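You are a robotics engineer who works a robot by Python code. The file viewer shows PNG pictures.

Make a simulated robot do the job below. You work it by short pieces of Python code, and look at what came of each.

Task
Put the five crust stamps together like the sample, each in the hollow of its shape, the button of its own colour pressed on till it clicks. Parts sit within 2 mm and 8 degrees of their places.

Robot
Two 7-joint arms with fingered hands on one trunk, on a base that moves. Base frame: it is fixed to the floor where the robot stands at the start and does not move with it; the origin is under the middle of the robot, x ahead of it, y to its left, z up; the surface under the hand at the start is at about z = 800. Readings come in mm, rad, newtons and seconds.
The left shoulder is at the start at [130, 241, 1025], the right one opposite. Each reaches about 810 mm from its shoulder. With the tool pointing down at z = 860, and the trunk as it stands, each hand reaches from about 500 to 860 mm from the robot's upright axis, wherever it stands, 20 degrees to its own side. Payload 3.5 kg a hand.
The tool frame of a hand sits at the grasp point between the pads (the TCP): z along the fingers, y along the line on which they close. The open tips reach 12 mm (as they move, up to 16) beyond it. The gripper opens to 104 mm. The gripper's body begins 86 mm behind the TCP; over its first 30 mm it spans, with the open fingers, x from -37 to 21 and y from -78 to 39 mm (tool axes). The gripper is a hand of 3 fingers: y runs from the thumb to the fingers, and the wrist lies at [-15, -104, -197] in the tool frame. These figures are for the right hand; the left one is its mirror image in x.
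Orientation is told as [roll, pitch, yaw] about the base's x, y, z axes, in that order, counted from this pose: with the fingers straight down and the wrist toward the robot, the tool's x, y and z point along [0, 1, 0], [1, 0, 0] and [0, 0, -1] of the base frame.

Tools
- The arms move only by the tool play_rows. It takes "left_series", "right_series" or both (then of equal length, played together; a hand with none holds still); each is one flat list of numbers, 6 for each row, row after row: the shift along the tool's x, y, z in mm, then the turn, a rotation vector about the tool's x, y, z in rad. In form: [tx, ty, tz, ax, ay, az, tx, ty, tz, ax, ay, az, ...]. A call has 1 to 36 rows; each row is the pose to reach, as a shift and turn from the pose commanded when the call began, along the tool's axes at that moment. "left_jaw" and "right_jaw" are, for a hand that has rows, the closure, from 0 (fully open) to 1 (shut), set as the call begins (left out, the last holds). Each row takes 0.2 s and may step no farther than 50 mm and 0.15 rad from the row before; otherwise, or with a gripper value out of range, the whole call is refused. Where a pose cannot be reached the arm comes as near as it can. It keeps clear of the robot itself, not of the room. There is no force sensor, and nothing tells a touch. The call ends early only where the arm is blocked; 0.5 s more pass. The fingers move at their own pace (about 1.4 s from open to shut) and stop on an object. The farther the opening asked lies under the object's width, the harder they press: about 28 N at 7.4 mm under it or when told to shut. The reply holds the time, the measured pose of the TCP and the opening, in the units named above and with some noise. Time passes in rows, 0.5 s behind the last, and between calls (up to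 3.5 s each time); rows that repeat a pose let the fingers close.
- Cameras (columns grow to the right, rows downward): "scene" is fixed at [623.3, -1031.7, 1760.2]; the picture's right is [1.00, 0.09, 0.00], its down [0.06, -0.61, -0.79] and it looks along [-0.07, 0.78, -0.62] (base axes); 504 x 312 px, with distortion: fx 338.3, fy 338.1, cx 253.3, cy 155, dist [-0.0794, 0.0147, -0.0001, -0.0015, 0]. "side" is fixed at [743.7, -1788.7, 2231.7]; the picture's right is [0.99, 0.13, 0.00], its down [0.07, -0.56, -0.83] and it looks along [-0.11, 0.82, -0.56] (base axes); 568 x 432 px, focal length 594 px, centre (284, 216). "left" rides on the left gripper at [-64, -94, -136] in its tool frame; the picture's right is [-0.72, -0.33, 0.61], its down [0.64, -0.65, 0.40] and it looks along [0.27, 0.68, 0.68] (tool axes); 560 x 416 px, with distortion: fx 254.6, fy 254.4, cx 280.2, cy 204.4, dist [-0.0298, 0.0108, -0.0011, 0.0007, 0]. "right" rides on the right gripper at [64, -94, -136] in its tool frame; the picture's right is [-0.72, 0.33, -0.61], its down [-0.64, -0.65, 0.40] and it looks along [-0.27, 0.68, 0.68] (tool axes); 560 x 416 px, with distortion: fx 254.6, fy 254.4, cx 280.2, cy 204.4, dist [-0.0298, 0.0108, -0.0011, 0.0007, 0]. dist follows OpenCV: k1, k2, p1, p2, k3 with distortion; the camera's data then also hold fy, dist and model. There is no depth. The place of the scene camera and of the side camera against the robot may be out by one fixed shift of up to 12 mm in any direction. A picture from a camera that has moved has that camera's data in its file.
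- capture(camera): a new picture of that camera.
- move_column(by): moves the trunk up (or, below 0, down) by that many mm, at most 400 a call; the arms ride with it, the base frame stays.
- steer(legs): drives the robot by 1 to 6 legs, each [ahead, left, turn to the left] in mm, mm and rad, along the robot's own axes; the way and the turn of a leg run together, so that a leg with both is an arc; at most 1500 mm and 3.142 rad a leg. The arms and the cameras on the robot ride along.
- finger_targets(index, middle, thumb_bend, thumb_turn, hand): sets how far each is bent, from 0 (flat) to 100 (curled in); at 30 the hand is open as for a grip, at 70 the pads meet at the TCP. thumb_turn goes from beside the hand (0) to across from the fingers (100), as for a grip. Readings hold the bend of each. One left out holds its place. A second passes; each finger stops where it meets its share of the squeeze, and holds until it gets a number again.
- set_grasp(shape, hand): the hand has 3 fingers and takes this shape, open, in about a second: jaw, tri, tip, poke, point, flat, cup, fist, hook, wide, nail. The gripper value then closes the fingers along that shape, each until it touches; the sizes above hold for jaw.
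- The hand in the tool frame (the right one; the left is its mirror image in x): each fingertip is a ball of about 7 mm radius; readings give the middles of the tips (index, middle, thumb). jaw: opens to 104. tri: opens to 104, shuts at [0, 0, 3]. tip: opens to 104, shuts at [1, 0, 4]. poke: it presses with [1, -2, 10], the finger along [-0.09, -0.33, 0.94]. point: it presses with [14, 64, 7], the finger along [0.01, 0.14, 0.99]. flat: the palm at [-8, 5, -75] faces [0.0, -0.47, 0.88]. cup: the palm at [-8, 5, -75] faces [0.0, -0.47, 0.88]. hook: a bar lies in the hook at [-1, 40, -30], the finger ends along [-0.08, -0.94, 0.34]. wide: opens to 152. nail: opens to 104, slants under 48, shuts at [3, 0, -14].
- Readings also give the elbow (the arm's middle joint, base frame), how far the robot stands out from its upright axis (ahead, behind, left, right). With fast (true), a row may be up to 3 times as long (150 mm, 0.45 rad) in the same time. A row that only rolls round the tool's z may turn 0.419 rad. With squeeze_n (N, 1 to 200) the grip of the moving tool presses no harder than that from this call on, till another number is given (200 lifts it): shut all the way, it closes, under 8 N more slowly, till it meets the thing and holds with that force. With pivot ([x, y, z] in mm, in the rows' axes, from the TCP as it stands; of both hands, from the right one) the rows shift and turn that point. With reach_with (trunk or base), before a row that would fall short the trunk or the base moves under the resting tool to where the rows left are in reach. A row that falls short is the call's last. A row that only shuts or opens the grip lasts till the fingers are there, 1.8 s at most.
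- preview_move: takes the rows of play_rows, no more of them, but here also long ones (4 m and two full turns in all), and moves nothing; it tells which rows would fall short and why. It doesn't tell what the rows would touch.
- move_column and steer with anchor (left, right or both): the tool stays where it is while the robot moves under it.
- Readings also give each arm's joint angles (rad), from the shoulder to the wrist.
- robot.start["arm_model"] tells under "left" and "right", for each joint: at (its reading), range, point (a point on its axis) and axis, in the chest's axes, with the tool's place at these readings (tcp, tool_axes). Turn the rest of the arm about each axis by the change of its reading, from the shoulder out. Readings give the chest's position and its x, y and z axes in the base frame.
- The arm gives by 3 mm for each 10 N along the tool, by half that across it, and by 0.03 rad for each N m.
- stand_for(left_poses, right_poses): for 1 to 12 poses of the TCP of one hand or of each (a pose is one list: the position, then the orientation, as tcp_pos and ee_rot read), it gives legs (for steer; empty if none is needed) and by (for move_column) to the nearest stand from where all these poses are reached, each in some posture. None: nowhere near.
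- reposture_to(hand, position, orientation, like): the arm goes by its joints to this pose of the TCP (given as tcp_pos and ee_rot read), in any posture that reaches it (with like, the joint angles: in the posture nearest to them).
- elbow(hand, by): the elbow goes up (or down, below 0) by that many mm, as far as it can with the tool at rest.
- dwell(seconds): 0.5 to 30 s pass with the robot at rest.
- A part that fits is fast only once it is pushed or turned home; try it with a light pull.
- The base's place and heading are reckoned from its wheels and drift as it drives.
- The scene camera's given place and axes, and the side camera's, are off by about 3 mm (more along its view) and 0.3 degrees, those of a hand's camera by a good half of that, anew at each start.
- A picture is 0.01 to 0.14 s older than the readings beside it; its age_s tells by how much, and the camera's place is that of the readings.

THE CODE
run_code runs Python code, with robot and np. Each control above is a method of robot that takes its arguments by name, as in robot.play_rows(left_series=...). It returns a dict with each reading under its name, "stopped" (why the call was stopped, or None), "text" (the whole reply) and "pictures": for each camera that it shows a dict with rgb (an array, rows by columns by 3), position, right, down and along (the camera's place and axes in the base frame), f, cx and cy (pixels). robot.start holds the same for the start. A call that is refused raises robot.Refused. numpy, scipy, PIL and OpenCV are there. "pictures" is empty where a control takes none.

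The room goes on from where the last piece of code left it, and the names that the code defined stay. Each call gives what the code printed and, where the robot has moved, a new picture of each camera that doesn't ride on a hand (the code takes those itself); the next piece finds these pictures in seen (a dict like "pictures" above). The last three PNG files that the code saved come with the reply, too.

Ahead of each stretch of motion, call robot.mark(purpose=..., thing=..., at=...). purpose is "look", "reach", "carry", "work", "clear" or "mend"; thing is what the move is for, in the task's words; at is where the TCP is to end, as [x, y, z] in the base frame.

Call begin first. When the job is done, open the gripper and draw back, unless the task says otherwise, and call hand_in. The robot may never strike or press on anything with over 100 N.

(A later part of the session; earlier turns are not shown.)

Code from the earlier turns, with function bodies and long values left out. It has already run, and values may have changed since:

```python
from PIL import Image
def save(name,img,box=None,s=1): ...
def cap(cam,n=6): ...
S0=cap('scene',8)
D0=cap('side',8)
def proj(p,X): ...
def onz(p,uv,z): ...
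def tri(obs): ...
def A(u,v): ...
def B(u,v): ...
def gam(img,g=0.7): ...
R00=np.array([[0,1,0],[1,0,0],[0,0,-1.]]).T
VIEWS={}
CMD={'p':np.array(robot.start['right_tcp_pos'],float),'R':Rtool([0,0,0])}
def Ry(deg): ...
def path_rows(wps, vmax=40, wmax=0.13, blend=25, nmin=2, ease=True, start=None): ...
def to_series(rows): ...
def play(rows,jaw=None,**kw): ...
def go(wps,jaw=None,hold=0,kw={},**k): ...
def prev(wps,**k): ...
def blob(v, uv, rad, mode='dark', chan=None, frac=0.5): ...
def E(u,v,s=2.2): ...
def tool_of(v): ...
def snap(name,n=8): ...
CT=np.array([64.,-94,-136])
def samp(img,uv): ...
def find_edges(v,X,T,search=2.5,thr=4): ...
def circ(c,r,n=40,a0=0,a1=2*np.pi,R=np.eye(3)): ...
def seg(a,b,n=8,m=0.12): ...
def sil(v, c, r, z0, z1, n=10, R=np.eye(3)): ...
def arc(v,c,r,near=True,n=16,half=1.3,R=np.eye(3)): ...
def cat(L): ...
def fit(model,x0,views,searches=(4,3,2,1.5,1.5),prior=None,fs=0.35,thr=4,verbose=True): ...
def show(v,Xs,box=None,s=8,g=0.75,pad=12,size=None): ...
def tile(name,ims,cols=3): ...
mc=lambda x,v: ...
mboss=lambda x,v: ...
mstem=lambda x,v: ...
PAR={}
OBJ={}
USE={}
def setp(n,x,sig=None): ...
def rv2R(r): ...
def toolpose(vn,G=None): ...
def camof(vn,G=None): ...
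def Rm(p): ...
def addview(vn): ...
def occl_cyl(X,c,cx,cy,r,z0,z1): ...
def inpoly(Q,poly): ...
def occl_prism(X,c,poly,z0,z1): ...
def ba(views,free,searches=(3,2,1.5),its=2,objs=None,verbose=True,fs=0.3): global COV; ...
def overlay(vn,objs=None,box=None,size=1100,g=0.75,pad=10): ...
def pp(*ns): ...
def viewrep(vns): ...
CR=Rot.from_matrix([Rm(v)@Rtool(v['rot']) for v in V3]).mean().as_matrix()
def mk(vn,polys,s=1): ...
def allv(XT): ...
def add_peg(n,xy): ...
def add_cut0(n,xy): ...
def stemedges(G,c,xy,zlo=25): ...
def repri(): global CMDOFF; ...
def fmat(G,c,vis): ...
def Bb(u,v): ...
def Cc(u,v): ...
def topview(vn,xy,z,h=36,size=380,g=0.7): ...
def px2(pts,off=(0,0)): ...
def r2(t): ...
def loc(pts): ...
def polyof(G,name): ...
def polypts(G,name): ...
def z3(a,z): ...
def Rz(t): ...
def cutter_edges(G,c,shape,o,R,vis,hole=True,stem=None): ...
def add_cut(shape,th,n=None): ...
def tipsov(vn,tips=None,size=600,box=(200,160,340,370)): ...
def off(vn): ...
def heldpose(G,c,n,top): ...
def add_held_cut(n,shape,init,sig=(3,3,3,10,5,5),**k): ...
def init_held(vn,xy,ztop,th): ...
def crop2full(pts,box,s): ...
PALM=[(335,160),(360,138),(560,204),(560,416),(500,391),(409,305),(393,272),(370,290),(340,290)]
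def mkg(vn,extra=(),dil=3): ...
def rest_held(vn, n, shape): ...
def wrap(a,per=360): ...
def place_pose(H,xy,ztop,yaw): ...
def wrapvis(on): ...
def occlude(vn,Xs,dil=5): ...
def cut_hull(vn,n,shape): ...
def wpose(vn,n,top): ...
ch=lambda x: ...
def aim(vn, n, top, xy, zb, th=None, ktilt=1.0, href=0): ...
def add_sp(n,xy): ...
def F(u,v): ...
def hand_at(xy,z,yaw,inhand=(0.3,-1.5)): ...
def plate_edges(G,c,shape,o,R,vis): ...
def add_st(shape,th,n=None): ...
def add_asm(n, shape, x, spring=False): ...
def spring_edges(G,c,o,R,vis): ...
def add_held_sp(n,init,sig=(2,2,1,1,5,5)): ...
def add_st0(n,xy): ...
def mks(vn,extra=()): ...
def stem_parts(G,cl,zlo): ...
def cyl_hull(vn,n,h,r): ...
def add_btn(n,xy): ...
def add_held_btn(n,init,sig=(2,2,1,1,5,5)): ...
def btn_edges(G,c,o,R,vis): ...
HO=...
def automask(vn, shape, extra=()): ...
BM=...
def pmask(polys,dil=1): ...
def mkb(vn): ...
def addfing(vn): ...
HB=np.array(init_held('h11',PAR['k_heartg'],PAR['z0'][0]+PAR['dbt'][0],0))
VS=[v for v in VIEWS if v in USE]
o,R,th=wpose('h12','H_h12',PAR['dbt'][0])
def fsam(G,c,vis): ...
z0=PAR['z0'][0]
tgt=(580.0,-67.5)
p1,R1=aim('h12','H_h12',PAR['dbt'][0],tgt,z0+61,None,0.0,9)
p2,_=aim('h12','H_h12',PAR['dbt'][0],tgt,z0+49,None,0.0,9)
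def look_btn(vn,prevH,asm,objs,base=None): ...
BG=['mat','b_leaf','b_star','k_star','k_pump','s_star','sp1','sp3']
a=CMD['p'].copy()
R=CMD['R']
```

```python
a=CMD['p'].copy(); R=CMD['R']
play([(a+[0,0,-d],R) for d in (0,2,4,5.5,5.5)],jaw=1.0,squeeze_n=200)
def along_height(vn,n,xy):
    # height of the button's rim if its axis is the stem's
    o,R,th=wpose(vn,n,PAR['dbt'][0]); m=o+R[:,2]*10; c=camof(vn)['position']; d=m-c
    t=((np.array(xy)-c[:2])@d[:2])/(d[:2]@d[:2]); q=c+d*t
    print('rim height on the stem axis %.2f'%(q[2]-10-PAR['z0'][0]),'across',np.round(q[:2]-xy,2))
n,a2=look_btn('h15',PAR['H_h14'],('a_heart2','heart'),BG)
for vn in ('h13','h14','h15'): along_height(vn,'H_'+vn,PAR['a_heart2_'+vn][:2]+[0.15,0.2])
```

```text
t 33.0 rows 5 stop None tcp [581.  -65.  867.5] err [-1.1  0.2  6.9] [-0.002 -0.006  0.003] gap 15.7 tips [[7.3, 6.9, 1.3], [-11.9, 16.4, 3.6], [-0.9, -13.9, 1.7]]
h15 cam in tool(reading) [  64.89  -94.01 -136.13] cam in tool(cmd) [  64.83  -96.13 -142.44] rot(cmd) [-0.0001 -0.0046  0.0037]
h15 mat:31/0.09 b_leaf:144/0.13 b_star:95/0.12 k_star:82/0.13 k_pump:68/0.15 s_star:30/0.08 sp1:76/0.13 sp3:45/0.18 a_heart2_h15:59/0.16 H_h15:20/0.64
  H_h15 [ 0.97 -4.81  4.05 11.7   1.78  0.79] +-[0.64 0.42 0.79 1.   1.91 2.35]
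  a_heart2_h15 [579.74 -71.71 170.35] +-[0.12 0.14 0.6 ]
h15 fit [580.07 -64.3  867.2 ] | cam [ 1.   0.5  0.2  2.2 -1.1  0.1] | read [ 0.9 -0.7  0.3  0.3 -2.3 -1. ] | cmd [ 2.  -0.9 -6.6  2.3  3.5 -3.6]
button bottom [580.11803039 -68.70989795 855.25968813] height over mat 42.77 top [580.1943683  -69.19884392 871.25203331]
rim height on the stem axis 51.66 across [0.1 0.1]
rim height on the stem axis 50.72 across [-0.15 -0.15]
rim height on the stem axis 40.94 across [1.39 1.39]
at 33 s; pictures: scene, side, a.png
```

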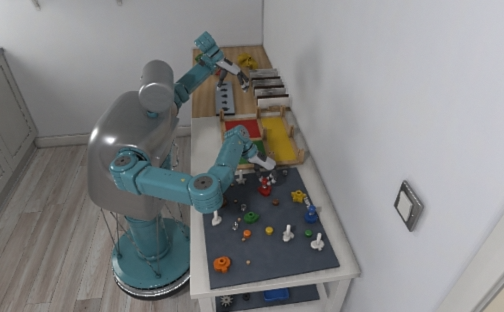

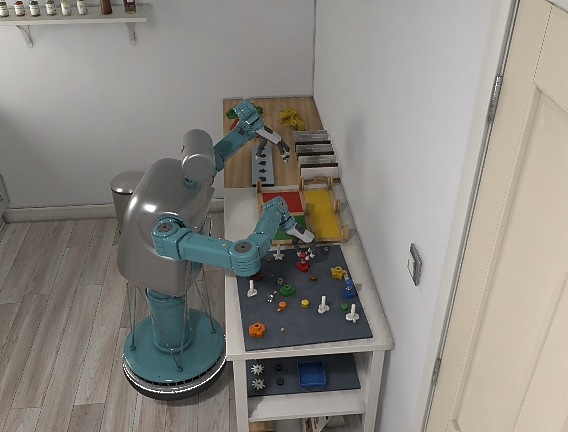

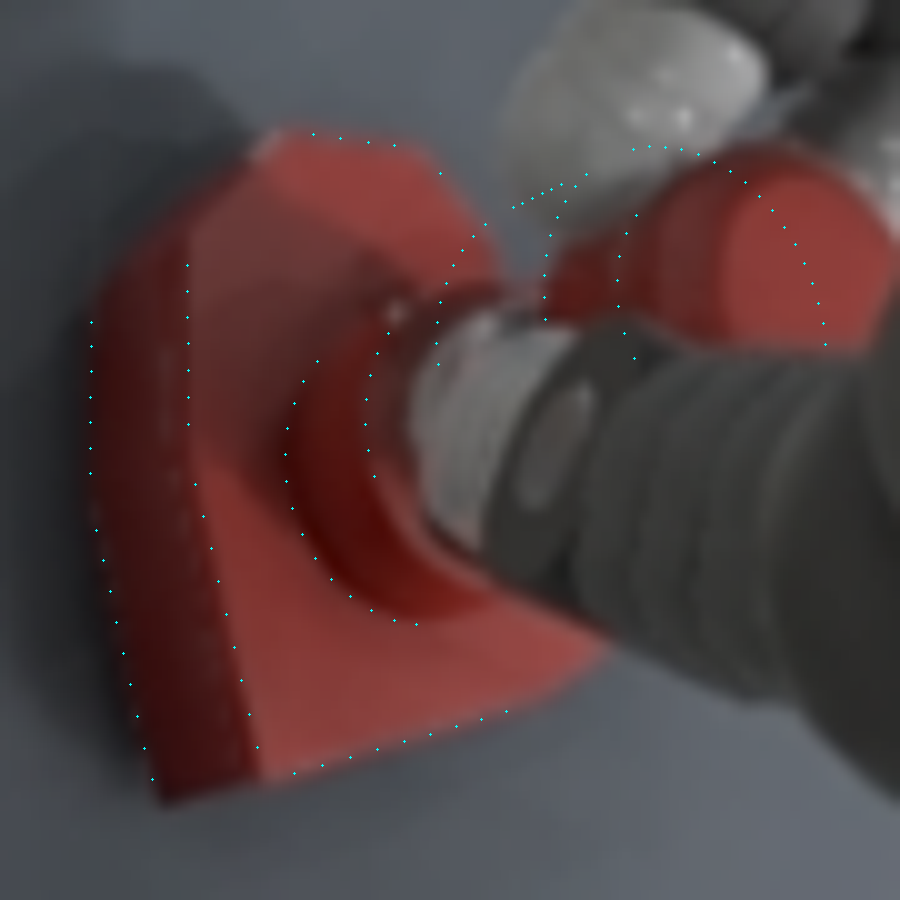

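```python
VIEWS['h15']['mask']=pmask([PALM,[(u-0.5,v-2.5) for u,v in BM]])
best=[]
for zb in (45,47,49,51):
    add_held_btn('H_h15',init_held('h15',PAR['a_heart2_h15'][:2],PAR['z0'][0]+zb+16,0),sig=(2,2,2,1,3,3))
    st=ba(['h15'],lambda k:k=='H_h15',objs=['H_h15'],searches=(2.5,2,1.5)); along_height('h15','H_h15',PAR['a_heart2_h15'][:2]+[0.15,0.2]); best.append((st[('h15','H_h15')][1],PAR['H_h15'].copy()))
PAR['H_h15']=min(best,key=lambda b:b[0])[1]; pp('H_h15')
Image.fromarray(overlay('h15',['H_h15','a_heart2_h15'],size=900,pad=12)).save('a.png')
S1=cap('scene',4); D1=cap('side',4)
tile('b.png',[np.array(Image.fromarray(S1['rgb'].astype(np.uint8)).crop((245,160,335,230)).resize((900,700),Image.BICUBIC)),np.array(Image.fromarray(D1['rgb'].astype(np.uint8)).crop((280,235,370,305)).resize((900,700),Image.BICUBIC))],1)
```

```text
h15 H_h15:25/0.23
rim height on the stem axis 44.30 across [0.34 0.33]
h15 H_h15:22/0.29
rim height on the stem axis 48.32 across [0.06 0.06]
h15 H_h15:33/0.66
rim height on the stem axis 50.83 across [-0.45 -0.43]
h15 H_h15:38/0.35
rim height on the stem axis 51.06 across [-0.58 -0.55]
  H_h15 [ 1.01 -6.57  5.98  9.8   0.25 -0.23] +-[1.07 0.67 1.37 1.   1.07 1.44]
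at 33 s; pictures: a.png, b.png
```

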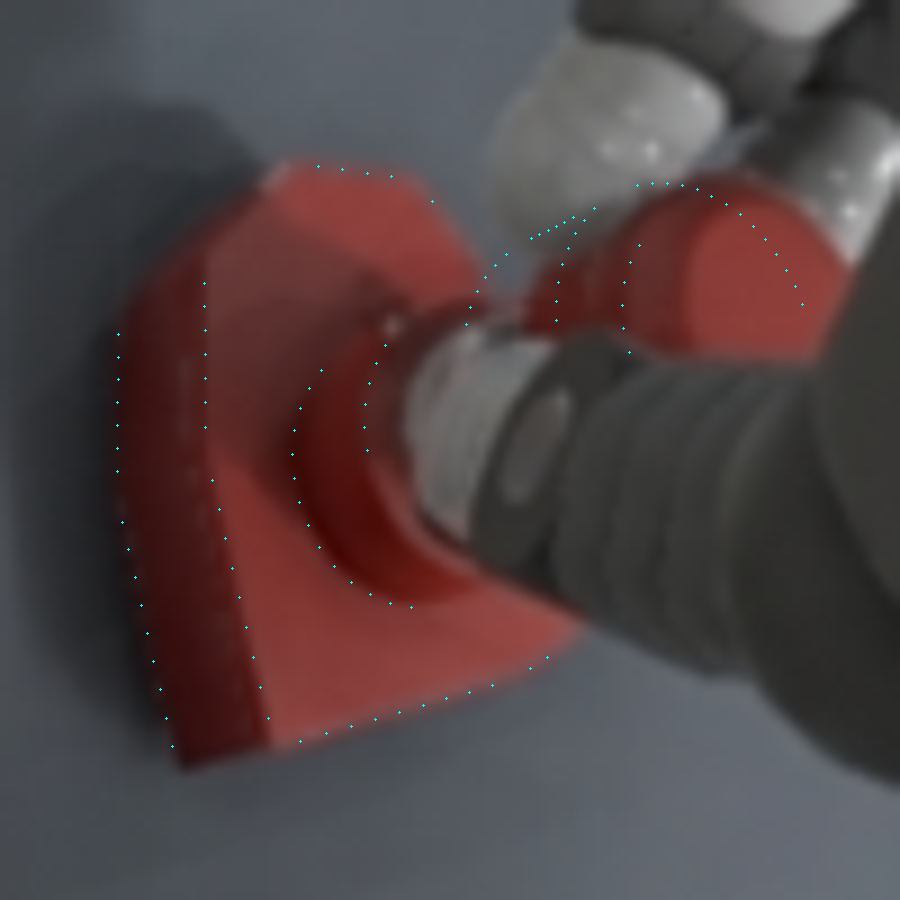

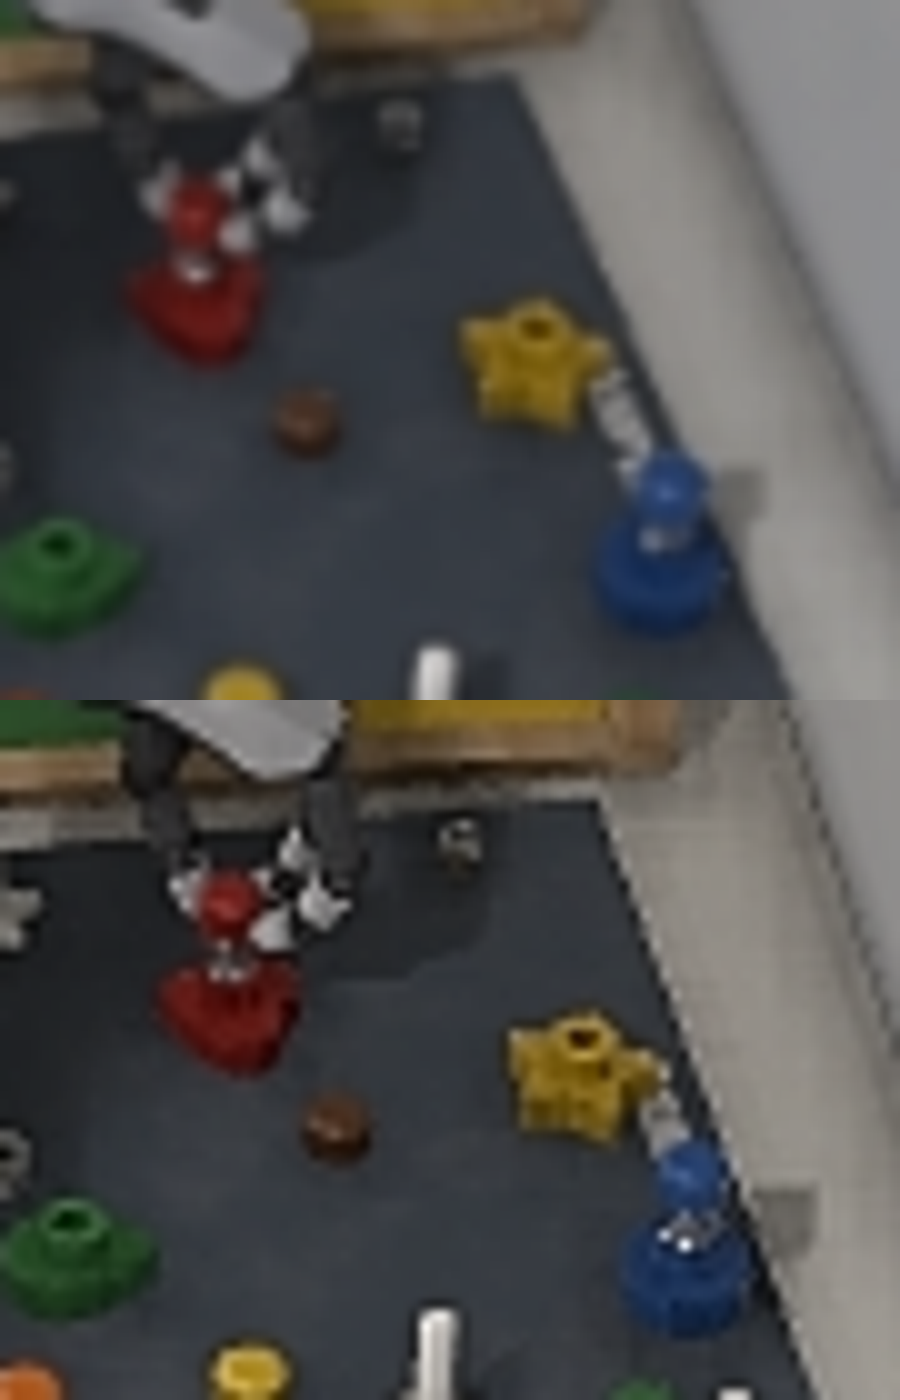

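```python
def addext(vn,p,base=None):
    v={k:p[k] for k in p if k!='all'}; v.setdefault('fy',v['f']); v.setdefault('dist',np.zeros(5)); v['contact']=True; v['ext']=True
    v['f32']=v['rgb'].astype(np.float32); Ra=Rm(v).T@CR; v['p0']=v['position']-Ra@CT; v['R0']=Ra; VIEWS[vn]=v
    setp('v:'+vn,PAR['v:'+base] if base else [0,0,-5,0,0,0],[12]*3+[1.5]*3)
def wrapvis(on):
    f=OBJ[on]['f']
    if OBJ[on].get('wrapped') is f: return
    held=OBJ[on].get('held')
    def g(G,c,vis):
        X,T,V=f(G,c,vis)
        if vis and not held:
            m2=VIEWS[c['name']].get('mask2')
            if m2 is not None and on not in VIEWS[c['name']].get('nomask',()):
                ij=np.clip(np.round(proj(c,X)).astype(int),0,[559,415]); V=V&~m2[ij[:,1],ij[:,0]]
        return X,T,V
    OBJ[on]['f']=g; OBJ[on]['wrapped']=g
addext('S0',S0); addext('D0',D0)
for vn in ('S0','D0'):
    USE[vn]=['mat','b_heart','b_leaf','b_star','k_star','k_pump','k_leaf','k_heart','k_acorn','s_heart','s_acorn','s_pump','s_star']
    ba([vn],lambda n:n=='v:'+vn,searches=(3,2,1.5,1.2,1.0)); pp('v:'+vn); USE[vn].append('sample')
for vs in (['S0'],['D0'],['R0'],['S0','D0','R0']):
    setp('sample',[758.5,-200.4,22.8,49],[5,5,0.5,4]); ba(vs,lambda n:n=='sample',objs=['sample'],searches=(1.5,1.2,1.0)); pp('sample')
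tile('a.png',[overlay(vn,['sample'],size=430,pad=4) for vn in ('S0','D0','R0')]+[overlay(vn,['k_star','s_acorn','k_leaf'],size=430,pad=4) for vn in ('S0','D0')])
```

```text
S0 mat:90/0.16 b_heart:109/0.26 b_leaf:81/0.19 b_star:99/0.13 k_star:38/0.09 k_pump:38/0.18 k_leaf:37/0.47 k_heart:38/0.14 k_acorn:38/0.41 s_heart:85/0.12 s_acorn:62/0.10 s_pump:59/0.11 s_star:103/0.18
  v:S0 [ 3.12  4.75  2.3  -1.96  0.47 -0.75] +-[2.03 1.28 2.45 0.42 0.4  0.22]
D0 mat:90/0.33 b_heart:88/0.19 b_leaf:84/0.12 b_star:90/0.14 k_star:38/0.13 k_pump:38/0.17 k_leaf:37/0.23 k_heart:37/0.10 k_acorn:38/0.41 s_heart:91/0.17 s_acorn:64/0.15 s_pump:64/0.28 s_star:106/0.12
  v:D0 [ 5.22  7.66  9.8  -1.43  0.24  0.5 ] +-[2.99 1.89 3.84 0.34 0.34 0.2 ]
S0 sample:95/0.21
  sample [ 756.96 -197.69   22.93   46.98] +-[0.43 0.93 0.45 1.26]
D0 sample:100/0.23
  sample [ 756.84 -195.34   22.97   47.42] +-[0.46 0.77 0.44 0.95]
R0 sample:128/0.17
  sample [ 758.28 -200.41   22.85   47.61] +-[0.52 0.19 0.35 0.63]
S0 sample:93/0.31
D0 sample:102/0.45
R0 sample:127/0.22
  sample [ 756.8  -199.96   21.98   49.3 ] +-[0.25 0.16 0.22 0.34]
at 33 s; pictures: a.png
```

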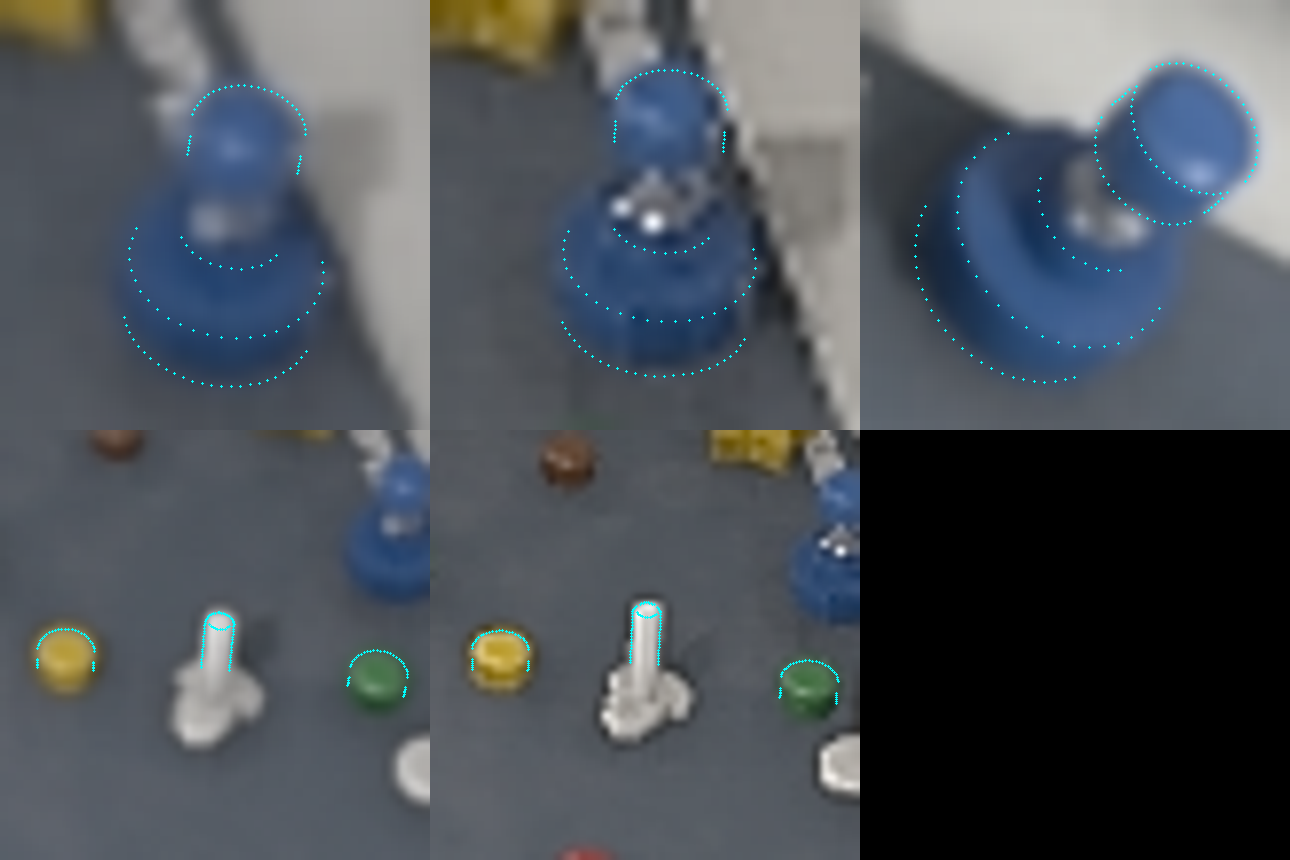

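```python
a=CMD['p'].copy(); R=CMD['R']
z0=PAR['z0'][0]; OFF=np.array([-1.8,0.7,0.8])
ph,_=hand_at(PAR['a_heart2_h15'][:2],z0+67+11+4,-10,(2.0,-1.7)); ph=ph-OFF; print(ph,a)
robot.mark(purpose='mend',thing='red button not yet home: press it from the top',at=[float(x) for x in ph])
play([(a+[0,0,4],R),(a+[0,0,6],R),(a+[0,0,7],R),(a+(ph-a)*[0.5,0.5,0.55],R),(ph,R)],jaw=0.58)
def add_full(n,shape,x,zb):
    # finished or nearly finished stamp: cutter, and the button on its axis at rim height zb
    setp(n,x,[3,3,8]); setp(n+'_b',[0,0,zb],[0.3,0.3,6])
    def f(G,c,vis):
        o=np.array([*G[n][:2],G['z0'][0]]); H=G['dcut'][0]; b=G[n+'_b']
        A=cutter_edges(G,c,shape,o,Rz(G[n][2]),vis,hole=False,stem=[(10.5,H-1,b[2]),(14,b[2]-1,b[2]+16)])
        Bt=btn_edges(G,c,o+b,np.eye(3),vis)
        return np.r_[A[0],Bt[0]],np.r_[A[1],Bt[1]],np.r_[A[2],Bt[2]]
    OBJ[n]={'p':[n,n+'_b','z0','dcut','dbt','P_'+shape],'f':f}; wrapvis(n)
def mko(vn): mk(vn,[HO],2.2)
v=snap('h16'); addview('h16'); mko('h16')
add_full('f_heart_16','heart',PAR['a_heart2_h15'],50.5); USE['h16']=BG+['f_heart_16']
ba(['h16'],lambda k:k in('v:h16','f_heart_16','f_heart_16_b'),searches=(4,3,2,1.5)); pp('f_heart_16','f_heart_16_b'); viewrep(['h16'])
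Image.fromarray(overlay('h16',['f_heart_16'],size=1000,pad=12)).save('a.png')
```

```text
[579.8643864  -70.39206236 893.687705  ] [582.11571821 -65.24125404 860.56199549]
t 34.5 rows 5 stop None tcp [578.6 -71.4 895. ] err [-1.3 -1.   1.3] [-0.003  0.001  0.001] gap 41.9 tips [[5.8, 28.0, 4.3], [-10.2, 28.7, 3.7], [0.1, -29.6, 3.3]]
h16 cam in tool(reading) [  65.11  -94.57 -136.7 ] cam in tool(cmd) [  64.25  -95.68 -137.81] rot(cmd) [-0.0013  0.0039  0.0036]
h16 mat:36/0.09 b_leaf:131/0.11 b_star:134/0.11 k_star:81/0.14 k_pump:82/0.10 s_star:36/0.11 sp1:71/0.16 sp3:75/0.08 f_heart_16:137/0.13
  f_heart_16 [579.64 -73.46 170.06] +-[0.13 0.13 0.59]
  f_heart_16_b [-0.22 -0.22 51.96] +-[0.23 0.22 0.39]
h16 fit [578.08 -70.56 894.65] | cam [-0.1  0.8  0.6  2.1  2.   1.5] | read [ 0.5 -0.8  0.4  0.5 -1.4 -1.6] | cmd [ 1.8  0.2 -1.   3.4 -1.9 -2.1]
at 34 s; pictures: scene, side, a.png
```

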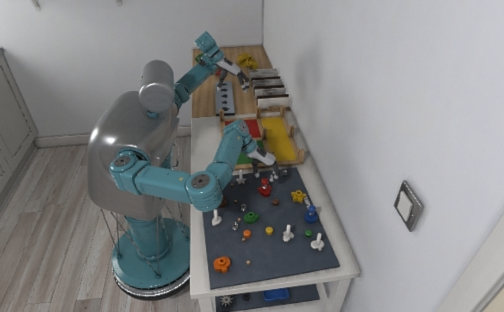

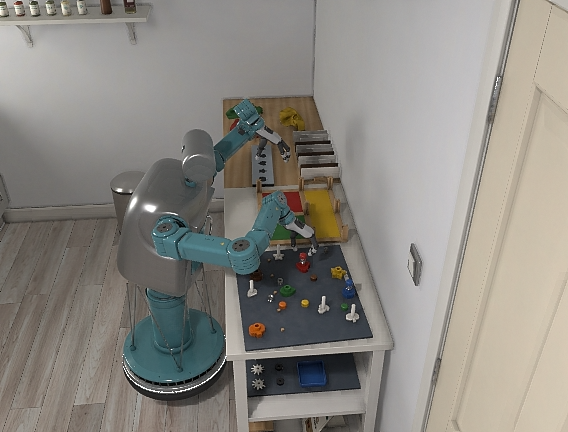

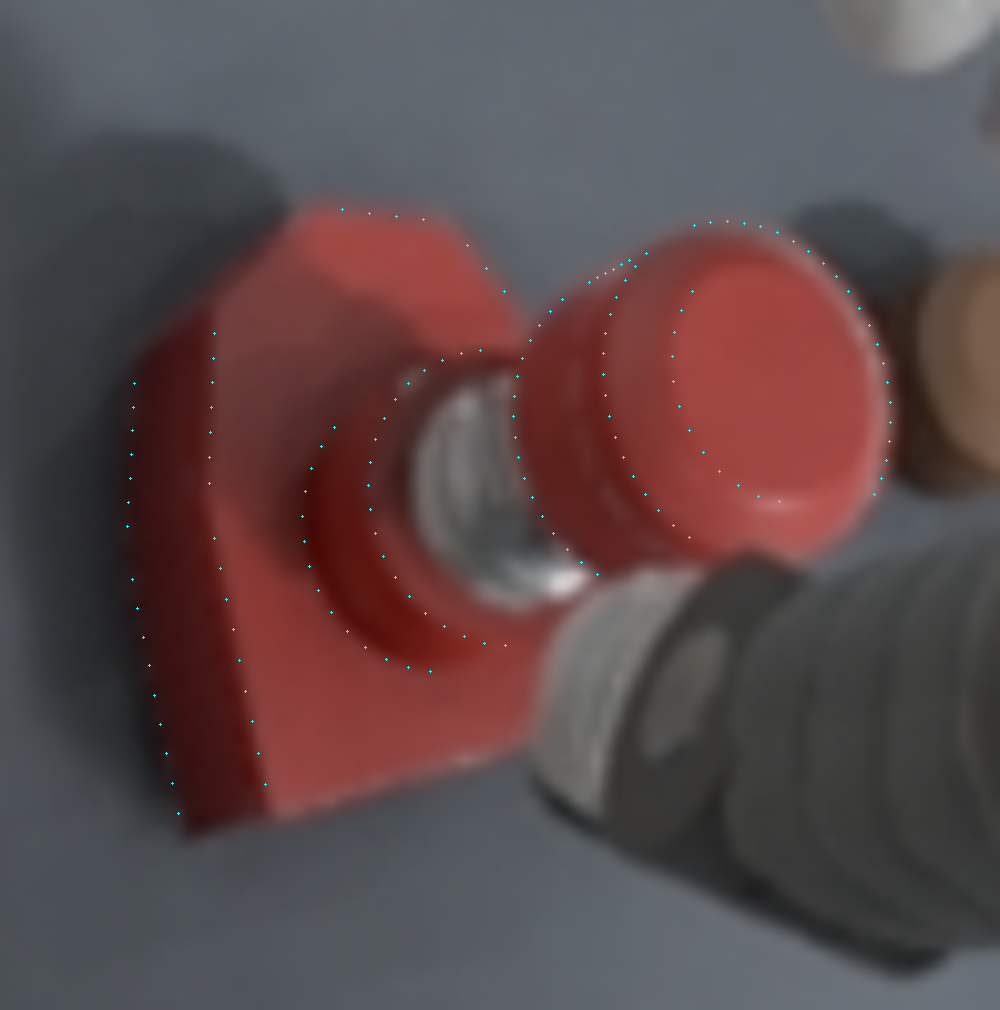

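```python
def press_pose(vn,xy,ztop):
    tp,tR=toolpose(vn); Rh=tR@R00.T; t=np.array([*xy,ztop+10.8])-Rh@[1.7,-2.5,0]
    return VIEWS[vn]['cmd']['p']+(t-tp)
z0=PAR['z0'][0]; a=CMD['p'].copy(); R=CMD['R']
pc=press_pose('h16',PAR['f_heart_16'][:2]+[-0.1,-0.1],z0+68); print(pc)
robot.mark(purpose='work',thing='press the red button till it clicks',at=[float(pc[0]),float(pc[1]),886.])
ph=np.r_[pc[:2],a[2]]
play([((a+ph)/2,R),(ph,R),(ph,R),(ph,R),(pc,R)]+[(pc-[0,0,d],R) for d in (4,8,11.5,14,14)],jaw=1.0)
v=snap('h17'); v['contact']=True; addview('h17'); mks('h17')
USE['h17']=BG; ba(['h17'],lambda k:k=='v:h17',searches=(4,3,2,1.5)); viewrep(['h17'])
save('a.png',gam(v['rgb'],0.7),(180,200,330,340),7)
```

```text
[580.08046586 -70.64400471 890.31978716]
t 38.0 rows 10 stop None tcp [578.9 -70.9 888.6] err [-1.2 -0.3 12.3] [ 0.002 -0.019 -0.001] gap 0.0 tips [[6.0, 5.0, 2.8], [-10.5, 1.3, 2.7], [-1.0, 1.7, 1.3]]
h17 cam in tool(reading) [  65.37  -93.57 -136.18] cam in tool(cmd) [  64.37  -97.03 -147.08] rot(cmd) [ 0.003  -0.0153 -0.0016]
h17 mat:36/0.08 b_leaf:133/0.13 b_star:164/0.11 k_star:82/0.10 k_pump:82/0.14 s_star:33/0.10 sp1:76/0.12 sp3:57/0.12
h17 fit [579.39 -70.43 888.21] | cam [-0.3  1.   0.2  1.5 -0.5 -0.5] | read [-0.5 -0.5  0.4  0.2 -3.8 -0.4] | cmd [  0.7  -0.2 -11.9  -1.5  14.8   1.1]
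at 38 s; pictures: scene, side, a.png
```

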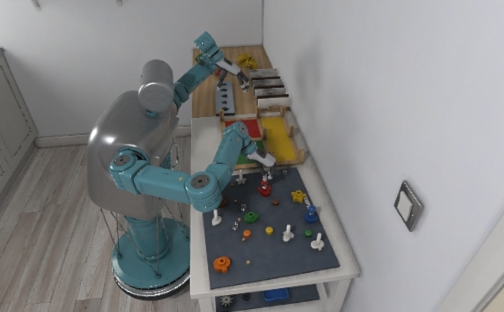

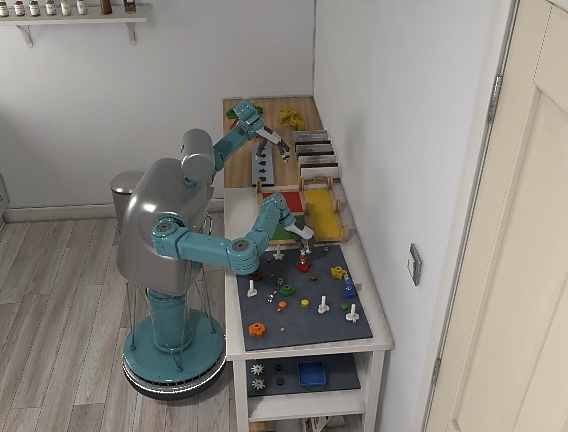

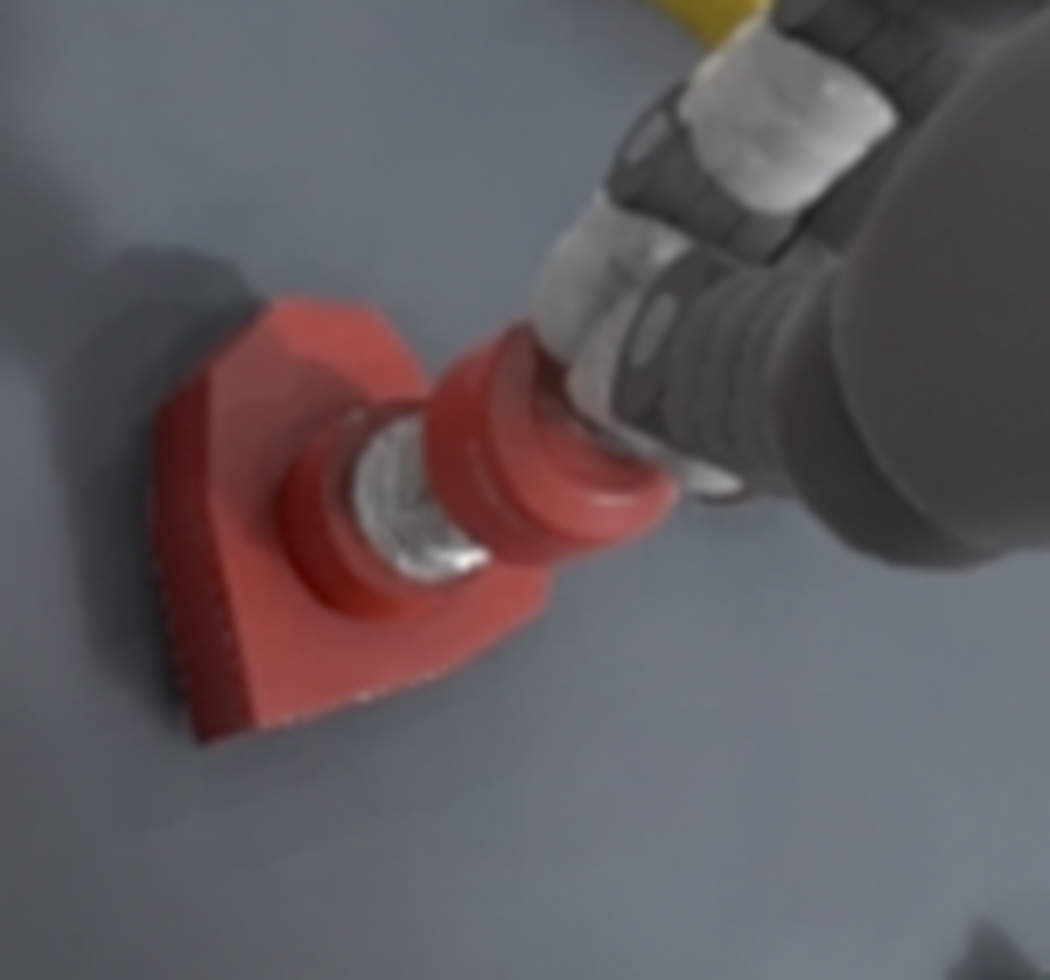

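```python
PM=crop2full([(530,290),(560,235),(620,150),(700,70),(800,-20),(1050,-200),(1050,550),(930,575),(830,545),(790,500),(700,505),(670,470),(600,440),(560,380),(530,335)],(180,200),7)
def mkp(vn): VIEWS[vn]['mask']=pmask([PALM,PM],3)
mkp('h17')
def height(vn,shape,x,inits=(47,49,51,53),img=True,free_tilt=False):
    n='f_%s_%s'%(shape,vn); USE[vn]=[o for o in USE[vn] if o!=n]+[n]; res=[]
    for zb in inits:
        add_full(n,shape,x,zb); st=ba([vn],lambda k:k in(n,n+'_b'),objs=[n],searches=(2.5,2,1.5),verbose=False)
        res.append((st[(vn,n)][1]/st[(vn,n)][0],st[(vn,n)],PAR[n].copy(),PAR[n+'_b'].copy()))
    for r in res: print(r[1],np.round(r[2],2),np.round(r[3],2))
    b=min(res,key=lambda r:r[0]); PAR[n],PAR[n+'_b']=b[2],b[3]
    if img: Image.fromarray(overlay(vn,[n],size=900,pad=12)).save('a.png')
    return n
height('h17','heart',PAR['f_heart_16'])
```

```text
(145, 0.2986874304488866) [579.65 -73.35 170.62] [-0.16 -0.28 49.15]
(150, 0.21149579677045632) [579.67 -73.32 170.55] [-0.12 -0.12 50.93]
(150, 0.2128646322292494) [579.67 -73.32 170.58] [-0.13 -0.13 50.99]
(150, 0.2178502708888103) [579.67 -73.32 170.56] [-0.14 -0.13 51.01]
at 38 s; pictures: a.png
```

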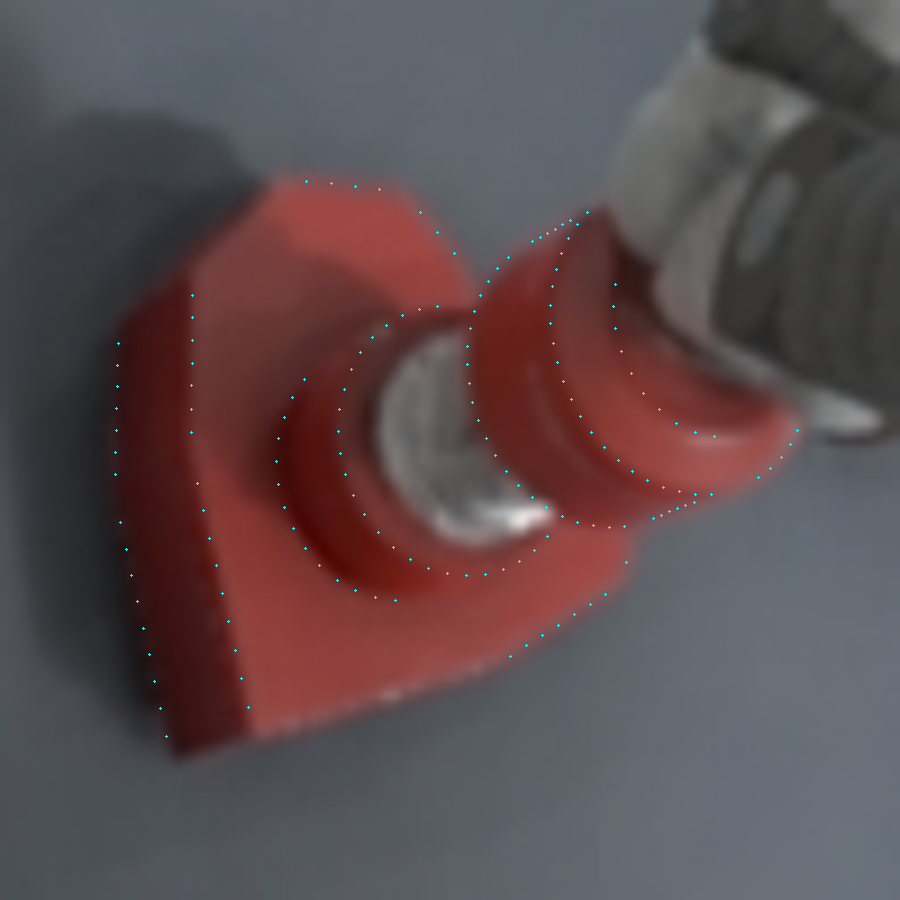

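```python
a=CMD['p'].copy(); R=CMD['R']; z0=PAR['z0'][0]
robot.mark(purpose='work',thing='try the red button with a light pull',at=[579.6,-71.,890.])
OFF=np.array([-1.7,-0.1,1.0])
pg,_=hand_at((579.6,-73.4),z0+52+12.7,-10,(0.2,-2.3)); pg=pg-OFF; print(pg)
play([(np.r_[a[:2],z],R) for z in (885,892)])
play([(np.r_[a[:2],892],R),(np.r_[(a+pg)[:2]/2,892],R),(np.r_[pg[:2],889],R),(np.r_[pg[:2],881],R),(pg,R)],jaw=0.58)
play([(pg,R)],jaw=1.0,squeeze_n=12)
play([(pg+[0,0,d],R) for d in (4,9,13)])
v=snap('h18'); v['contact']=True; addview('h18'); mkb('h18')
save('a.png',gam(v['rgb'],0.7),(180,200,330,340),7)
```

```text
[581.50242926 -71.00021253 876.187705  ]
t 38.8 rows 2 stop None tcp [579.1 -71.4 893.6] err [-1.  -0.8  1.6] [-0.004  0.002  0.004] gap 0.0 tips [[7.1, 4.6, 4.6], [-10.5, 1.3, 2.7], [-0.7, 2.2, 0.7]]
t 41.1 rows 5 stop None tcp [580.3 -73.4 878.1] err [-1.2 -2.4  1.9] [-0.004  0.002  0.004] gap 41.5 tips [[5.4, 29.7, 4.3], [-11.4, 29.2, 3.9], [-0.6, -28.8, 2.9]]
t 42.6 rows 1 stop None tcp [580.2 -73.2 877.9] err [-1.3 -2.2  1.7] [-0.004  0.002  0.004] gap 17.2 tips [[5.7, 12.9, 4.1], [-11.9, 16.1, 3.5], [-0.1, -18.0, 2.7]]
t 43.7 rows 3 stop None tcp [580.  -72.6 889.1] err [-1.5 -1.6 -0.1] [-0.004  0.003  0.004] gap 15.1 tips [[5.7, 12.9, 4.1], [-11.2, 14.8, 4.5], [-0.1, -18.0, 2.7]]
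h18 cam in tool(reading) [  66.07  -94.07 -135.78] cam in tool(cmd) [  64.44  -95.24 -135.61] rot(cmd) [-0.0031  0.0035  0.004 ]
at 44 s; pictures: scene, side, a.png
```

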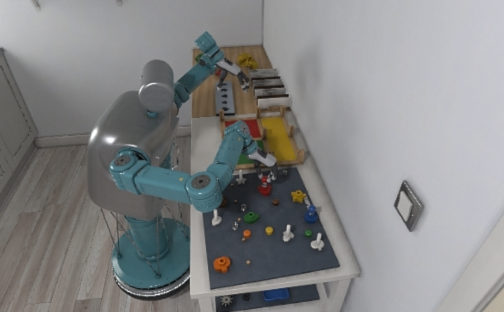

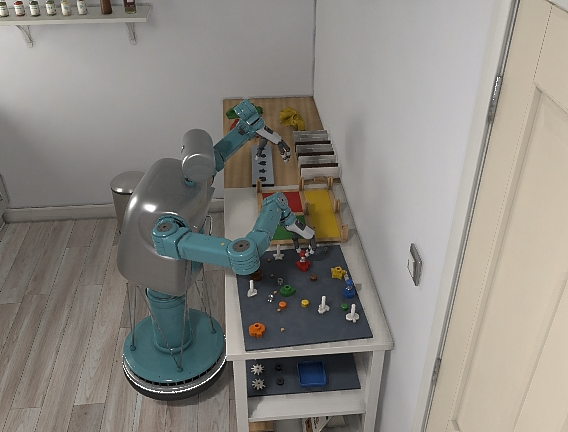

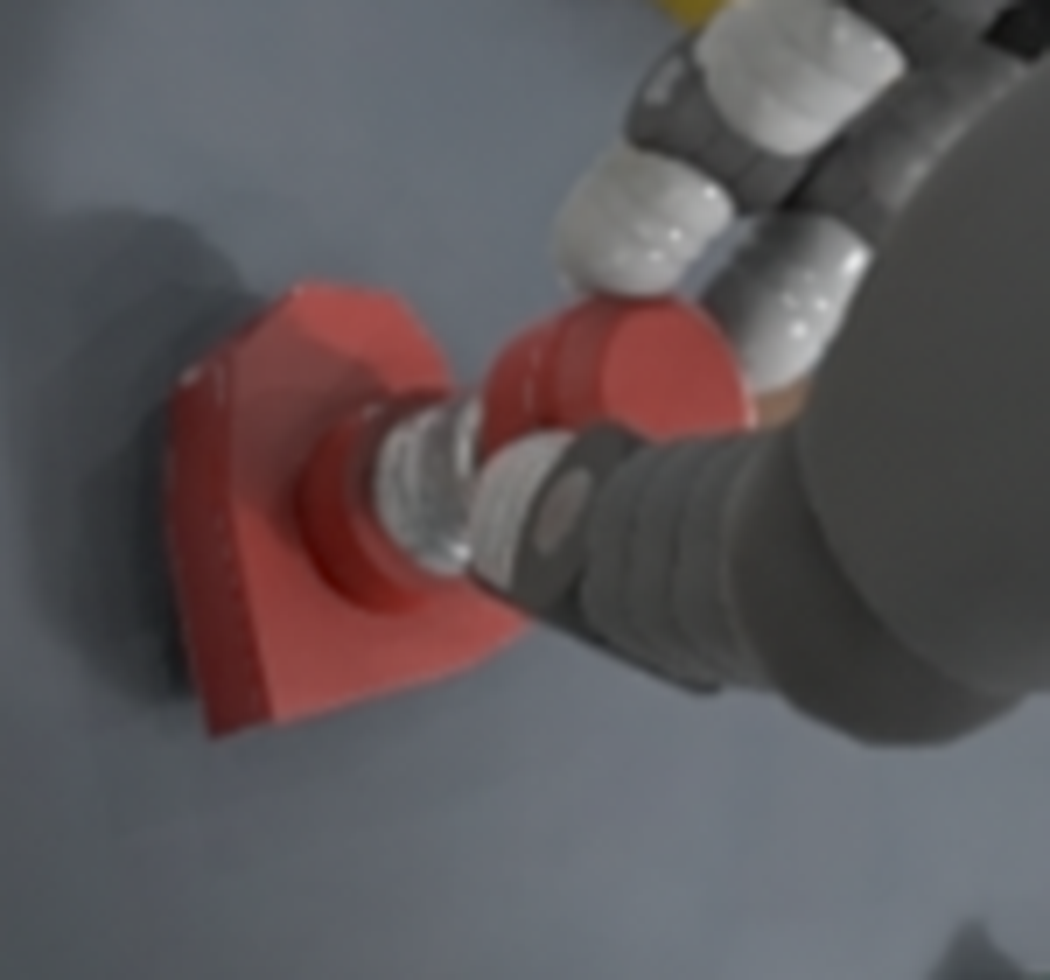

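```python
def lifted(vn,shape,x,HBp,bg):
    n='H_'+vn; m='HC_'+vn
    add_held_btn(n,HBp,sig=(1.5,1.5,1,1,3,3)); occlude(vn,cyl_hull(vn,n,PAR['dbt'][0],12.6)); addfing(vn)
    USE[vn]=list(bg); ba([vn],lambda k:k=='v:'+vn,searches=(4,3,2,1.5),verbose=False); viewrep([vn])
    USE[vn]+=[n]; ba([vn],lambda k:k==n,objs=[n],searches=(3,2,1.5)); o,R,th=wpose(vn,n,PAR['dbt'][0]); print('button',np.round(o,2),'rim over mat %.1f'%(o[2]-PAR['z0'][0]))
    res=[]; USE[vn]+=[m]
    for dz in (0,2.5,5,8):
        add_held_cut(m,shape,init_held(vn,x[:2],PAR['z0'][0]+PAR['dcut'][0]+dz,x[2]),sig=(0.7,0.7,4,5,2,2),hole=False,stem=[(10.5,27,48),(14,55,80)])
        st=ba([vn],lambda k:k==m,objs=[m],searches=(2.5,2,1.5),verbose=False); o,R,th=wpose(vn,m,PAR['dcut'][0]); print(st[(vn,m)],'cutter',np.round(o,2),'over mat %.1f'%(o[2]-PAR['z0'][0]),round(th,1)); res.append((st[(vn,m)][1]/st[(vn,m)][0],PAR[m].copy()))
    PAR[m]=min(res,key=lambda r:r[0])[1]
    Image.fromarray(overlay(vn,[n,m],size=900,pad=14)).save('a.png')
lifted('h18','heart',[579.9,-73.9,170.5],PAR['H_h12']+[0,0,-1,0,0,0],BG)
S1=cap('scene',4); D1=cap('side',4)
tile('b.png',[np.array(Image.fromarray(S1['rgb'].astype(np.uint8)).crop((245,160,335,230)).resize((900,700),Image.BICUBIC)),np.array(Image.fromarray(D1['rgb'].astype(np.uint8)).crop((280,235,370,305)).resize((900,700),Image.BICUBIC))],1)
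```

```text
h18 fit [580.68 -71.21 889.43] | cam [-0.5  0.8 -0.7  0.8  0.9  2. ] | read [-0.7 -1.4 -0.3  0.3  0.1  1.6] | cmd [ 0.8  0.2 -0.2  3.9 -2.6 -2. ]
h18 H_h18:46/0.32
button [579.21 -74.9  875.28] rim over mat 62.8
(33, 0.6986873183860461) cutter [579.27 -74.45 814.19] over mat 1.7 165.9
(77, 0.1645916911304417) cutter [579.67 -74.02 819.18] over mat 6.7 169.7
(78, 0.17268276892156226) cutter [579.57 -73.96 819.34] over mat 6.9 169.7
(78, 0.17682918527008168) cutter [579.5  -73.86 819.56] over mat 7.1 169.8
at 44 s; pictures: a.png, b.png
```

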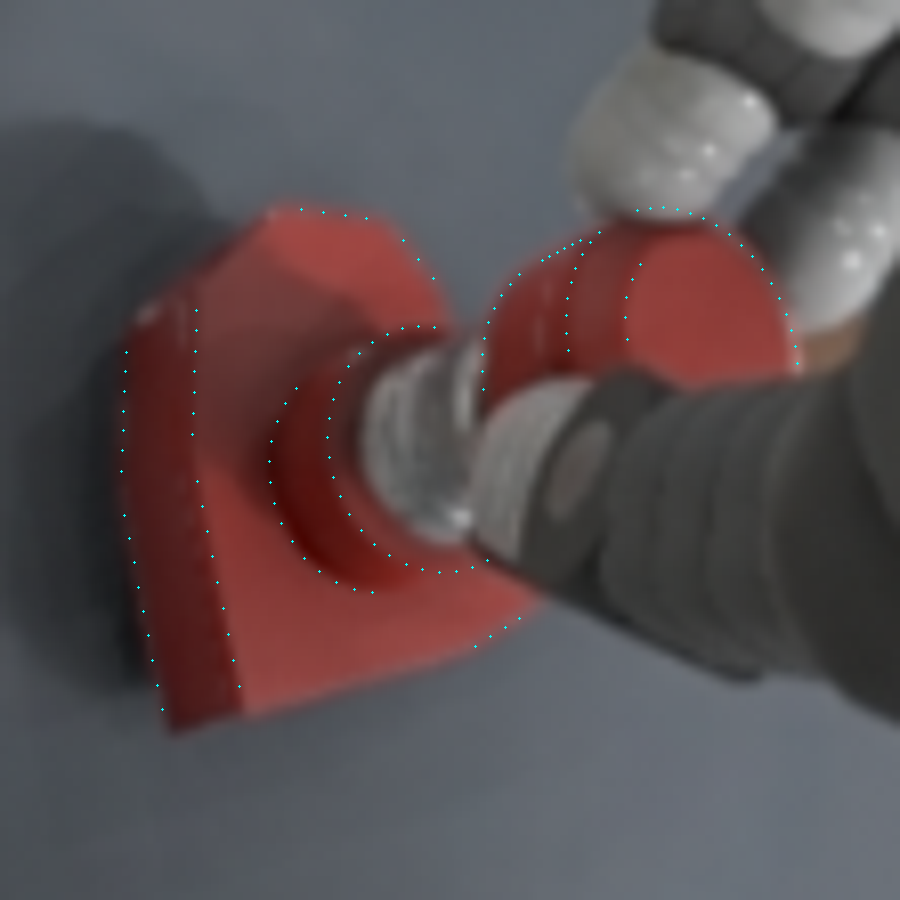

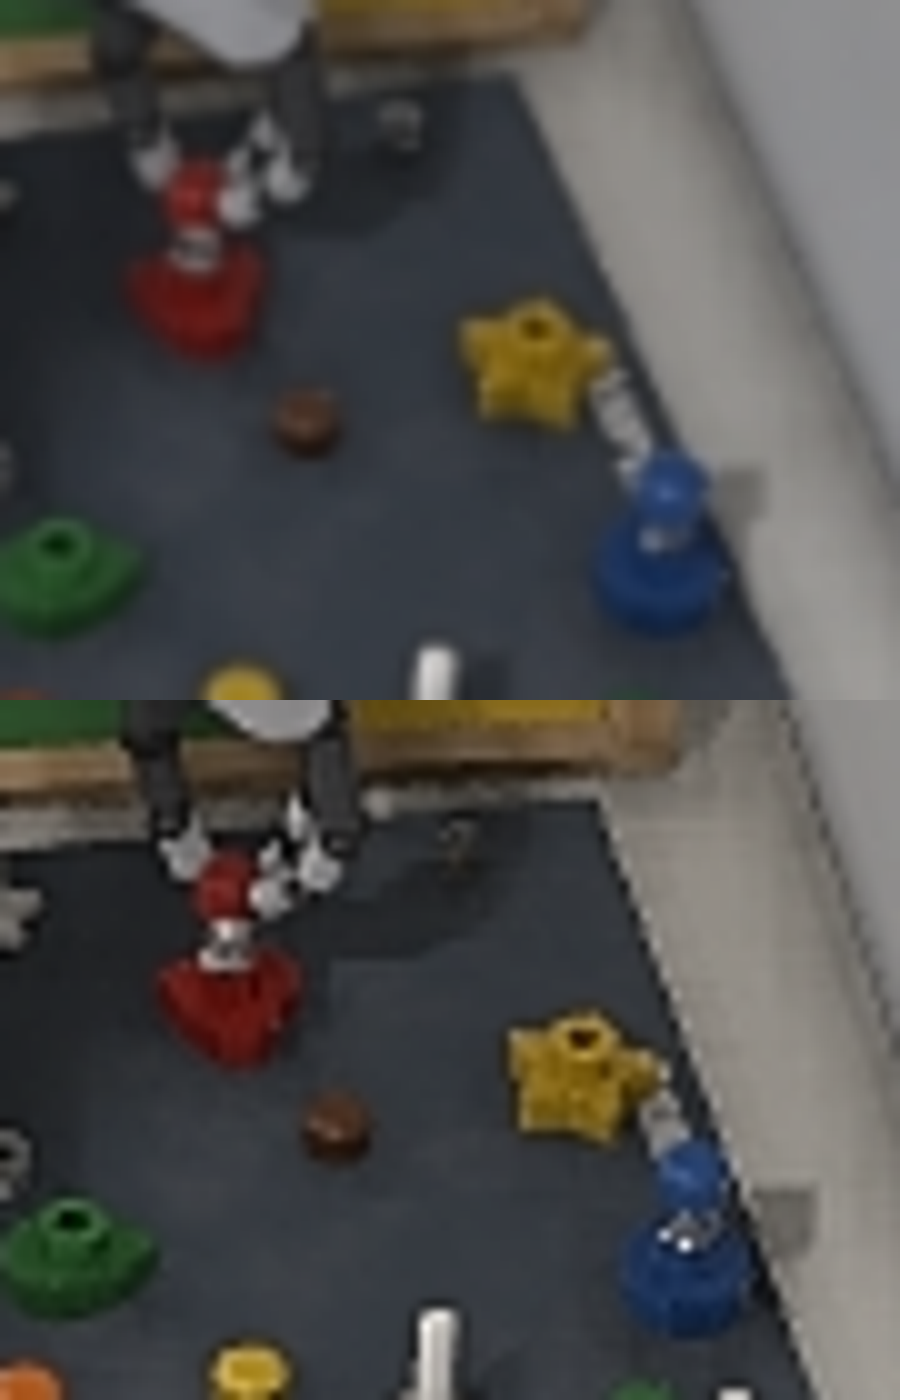

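```python
# place of the pumpkin cutter from the fixed cameras
print(tri([(camof('S0'),A(253,665)),(camof('D0'),B(253,573))]))
Xp=np.mean([onz(camof('S0'),A(253,665),z0+28.3)[0],onz(camof('D0'),B(253,573),z0+28.3)[0]],0); print(Xp)
a=CMD['p'].copy(); R=CMD['R']
play([(a-[0,0,d],R) for d in (6,11,13)])
a=CMD['p'].copy()
robot.mark(purpose='clear',thing='finished heart stamp',at=[float(a[0]),float(a[1]),905.])
play([(a,R)]*2,jaw=0.55,squeeze_n=200)
p,R2=hand_at(Xp[:2],872,-3,(0,-1.5)); p=p-OFF
wp=[(a+[0,0,36],R),(np.r_[p[:2],905],R2),(p,R2)]
prev(wp+[(p-[0,0,32],R2)],vmax=45,blend=14)
robot.mark(purpose='reach',thing='orange pumpkin cutter',at=[float(p[0]),float(p[1]),841.])
go(wp,vmax=45,blend=14)
v=snap('p1'); addview('p1'); mko('p1')
save('a.png',gam(v['rgb'],0.8),None,2.2)
```

```text
(array([ 469.45383164, -423.84429195,  846.43654655]), [array([-0.1, -0. ]), array([0.1, 0. ])])
[ 468.40218096 -419.23516915  840.787705  ]
t 44.6 rows 3 stop None tcp [579.8 -72.9 878.4] err [-1.7 -1.9  2.2] [-0.004  0.002  0.004] gap 14.9 tips [[7.0, 12.8, 3.9], [-11.4, 15.6, 3.5], [0.6, -17.0, 3.5]]
t 46.4 rows 2 stop None tcp [579.8 -73.  878. ] err [-1.7 -2.   1.8] [-0.004  0.002  0.004] gap 45.0 tips [[6.0, 31.2, 4.4], [-10.7, 30.6, 3.4], [-0.2, -32.5, 2.8]]
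every row is in reach
right fingertips at the last pose, as now bent (base frame): [[501.0, -414.0, 836.0], [500.0, -431.0, 836.0], [437.0, -417.0, 837.0]]
t 49.2 rows 12 stop None tcp [ 467.3 -418.3  870.8] err [-2.9 -0.7 -0.2] [-0.003  0.003  0.   ] gap 45.0 tips [[6.0, 31.2, 4.4], [-10.7, 30.6, 3.4], [-0.2, -32.5, 2.8]]
p1 cam in tool(reading) [  63.36  -93.05 -137.91] cam in tool(cmd) [  62.93  -95.5  -137.8 ] rot(cmd) [-0.0018  0.0051  0.0002]
at 49 s; pictures: scene, side, a.png
```

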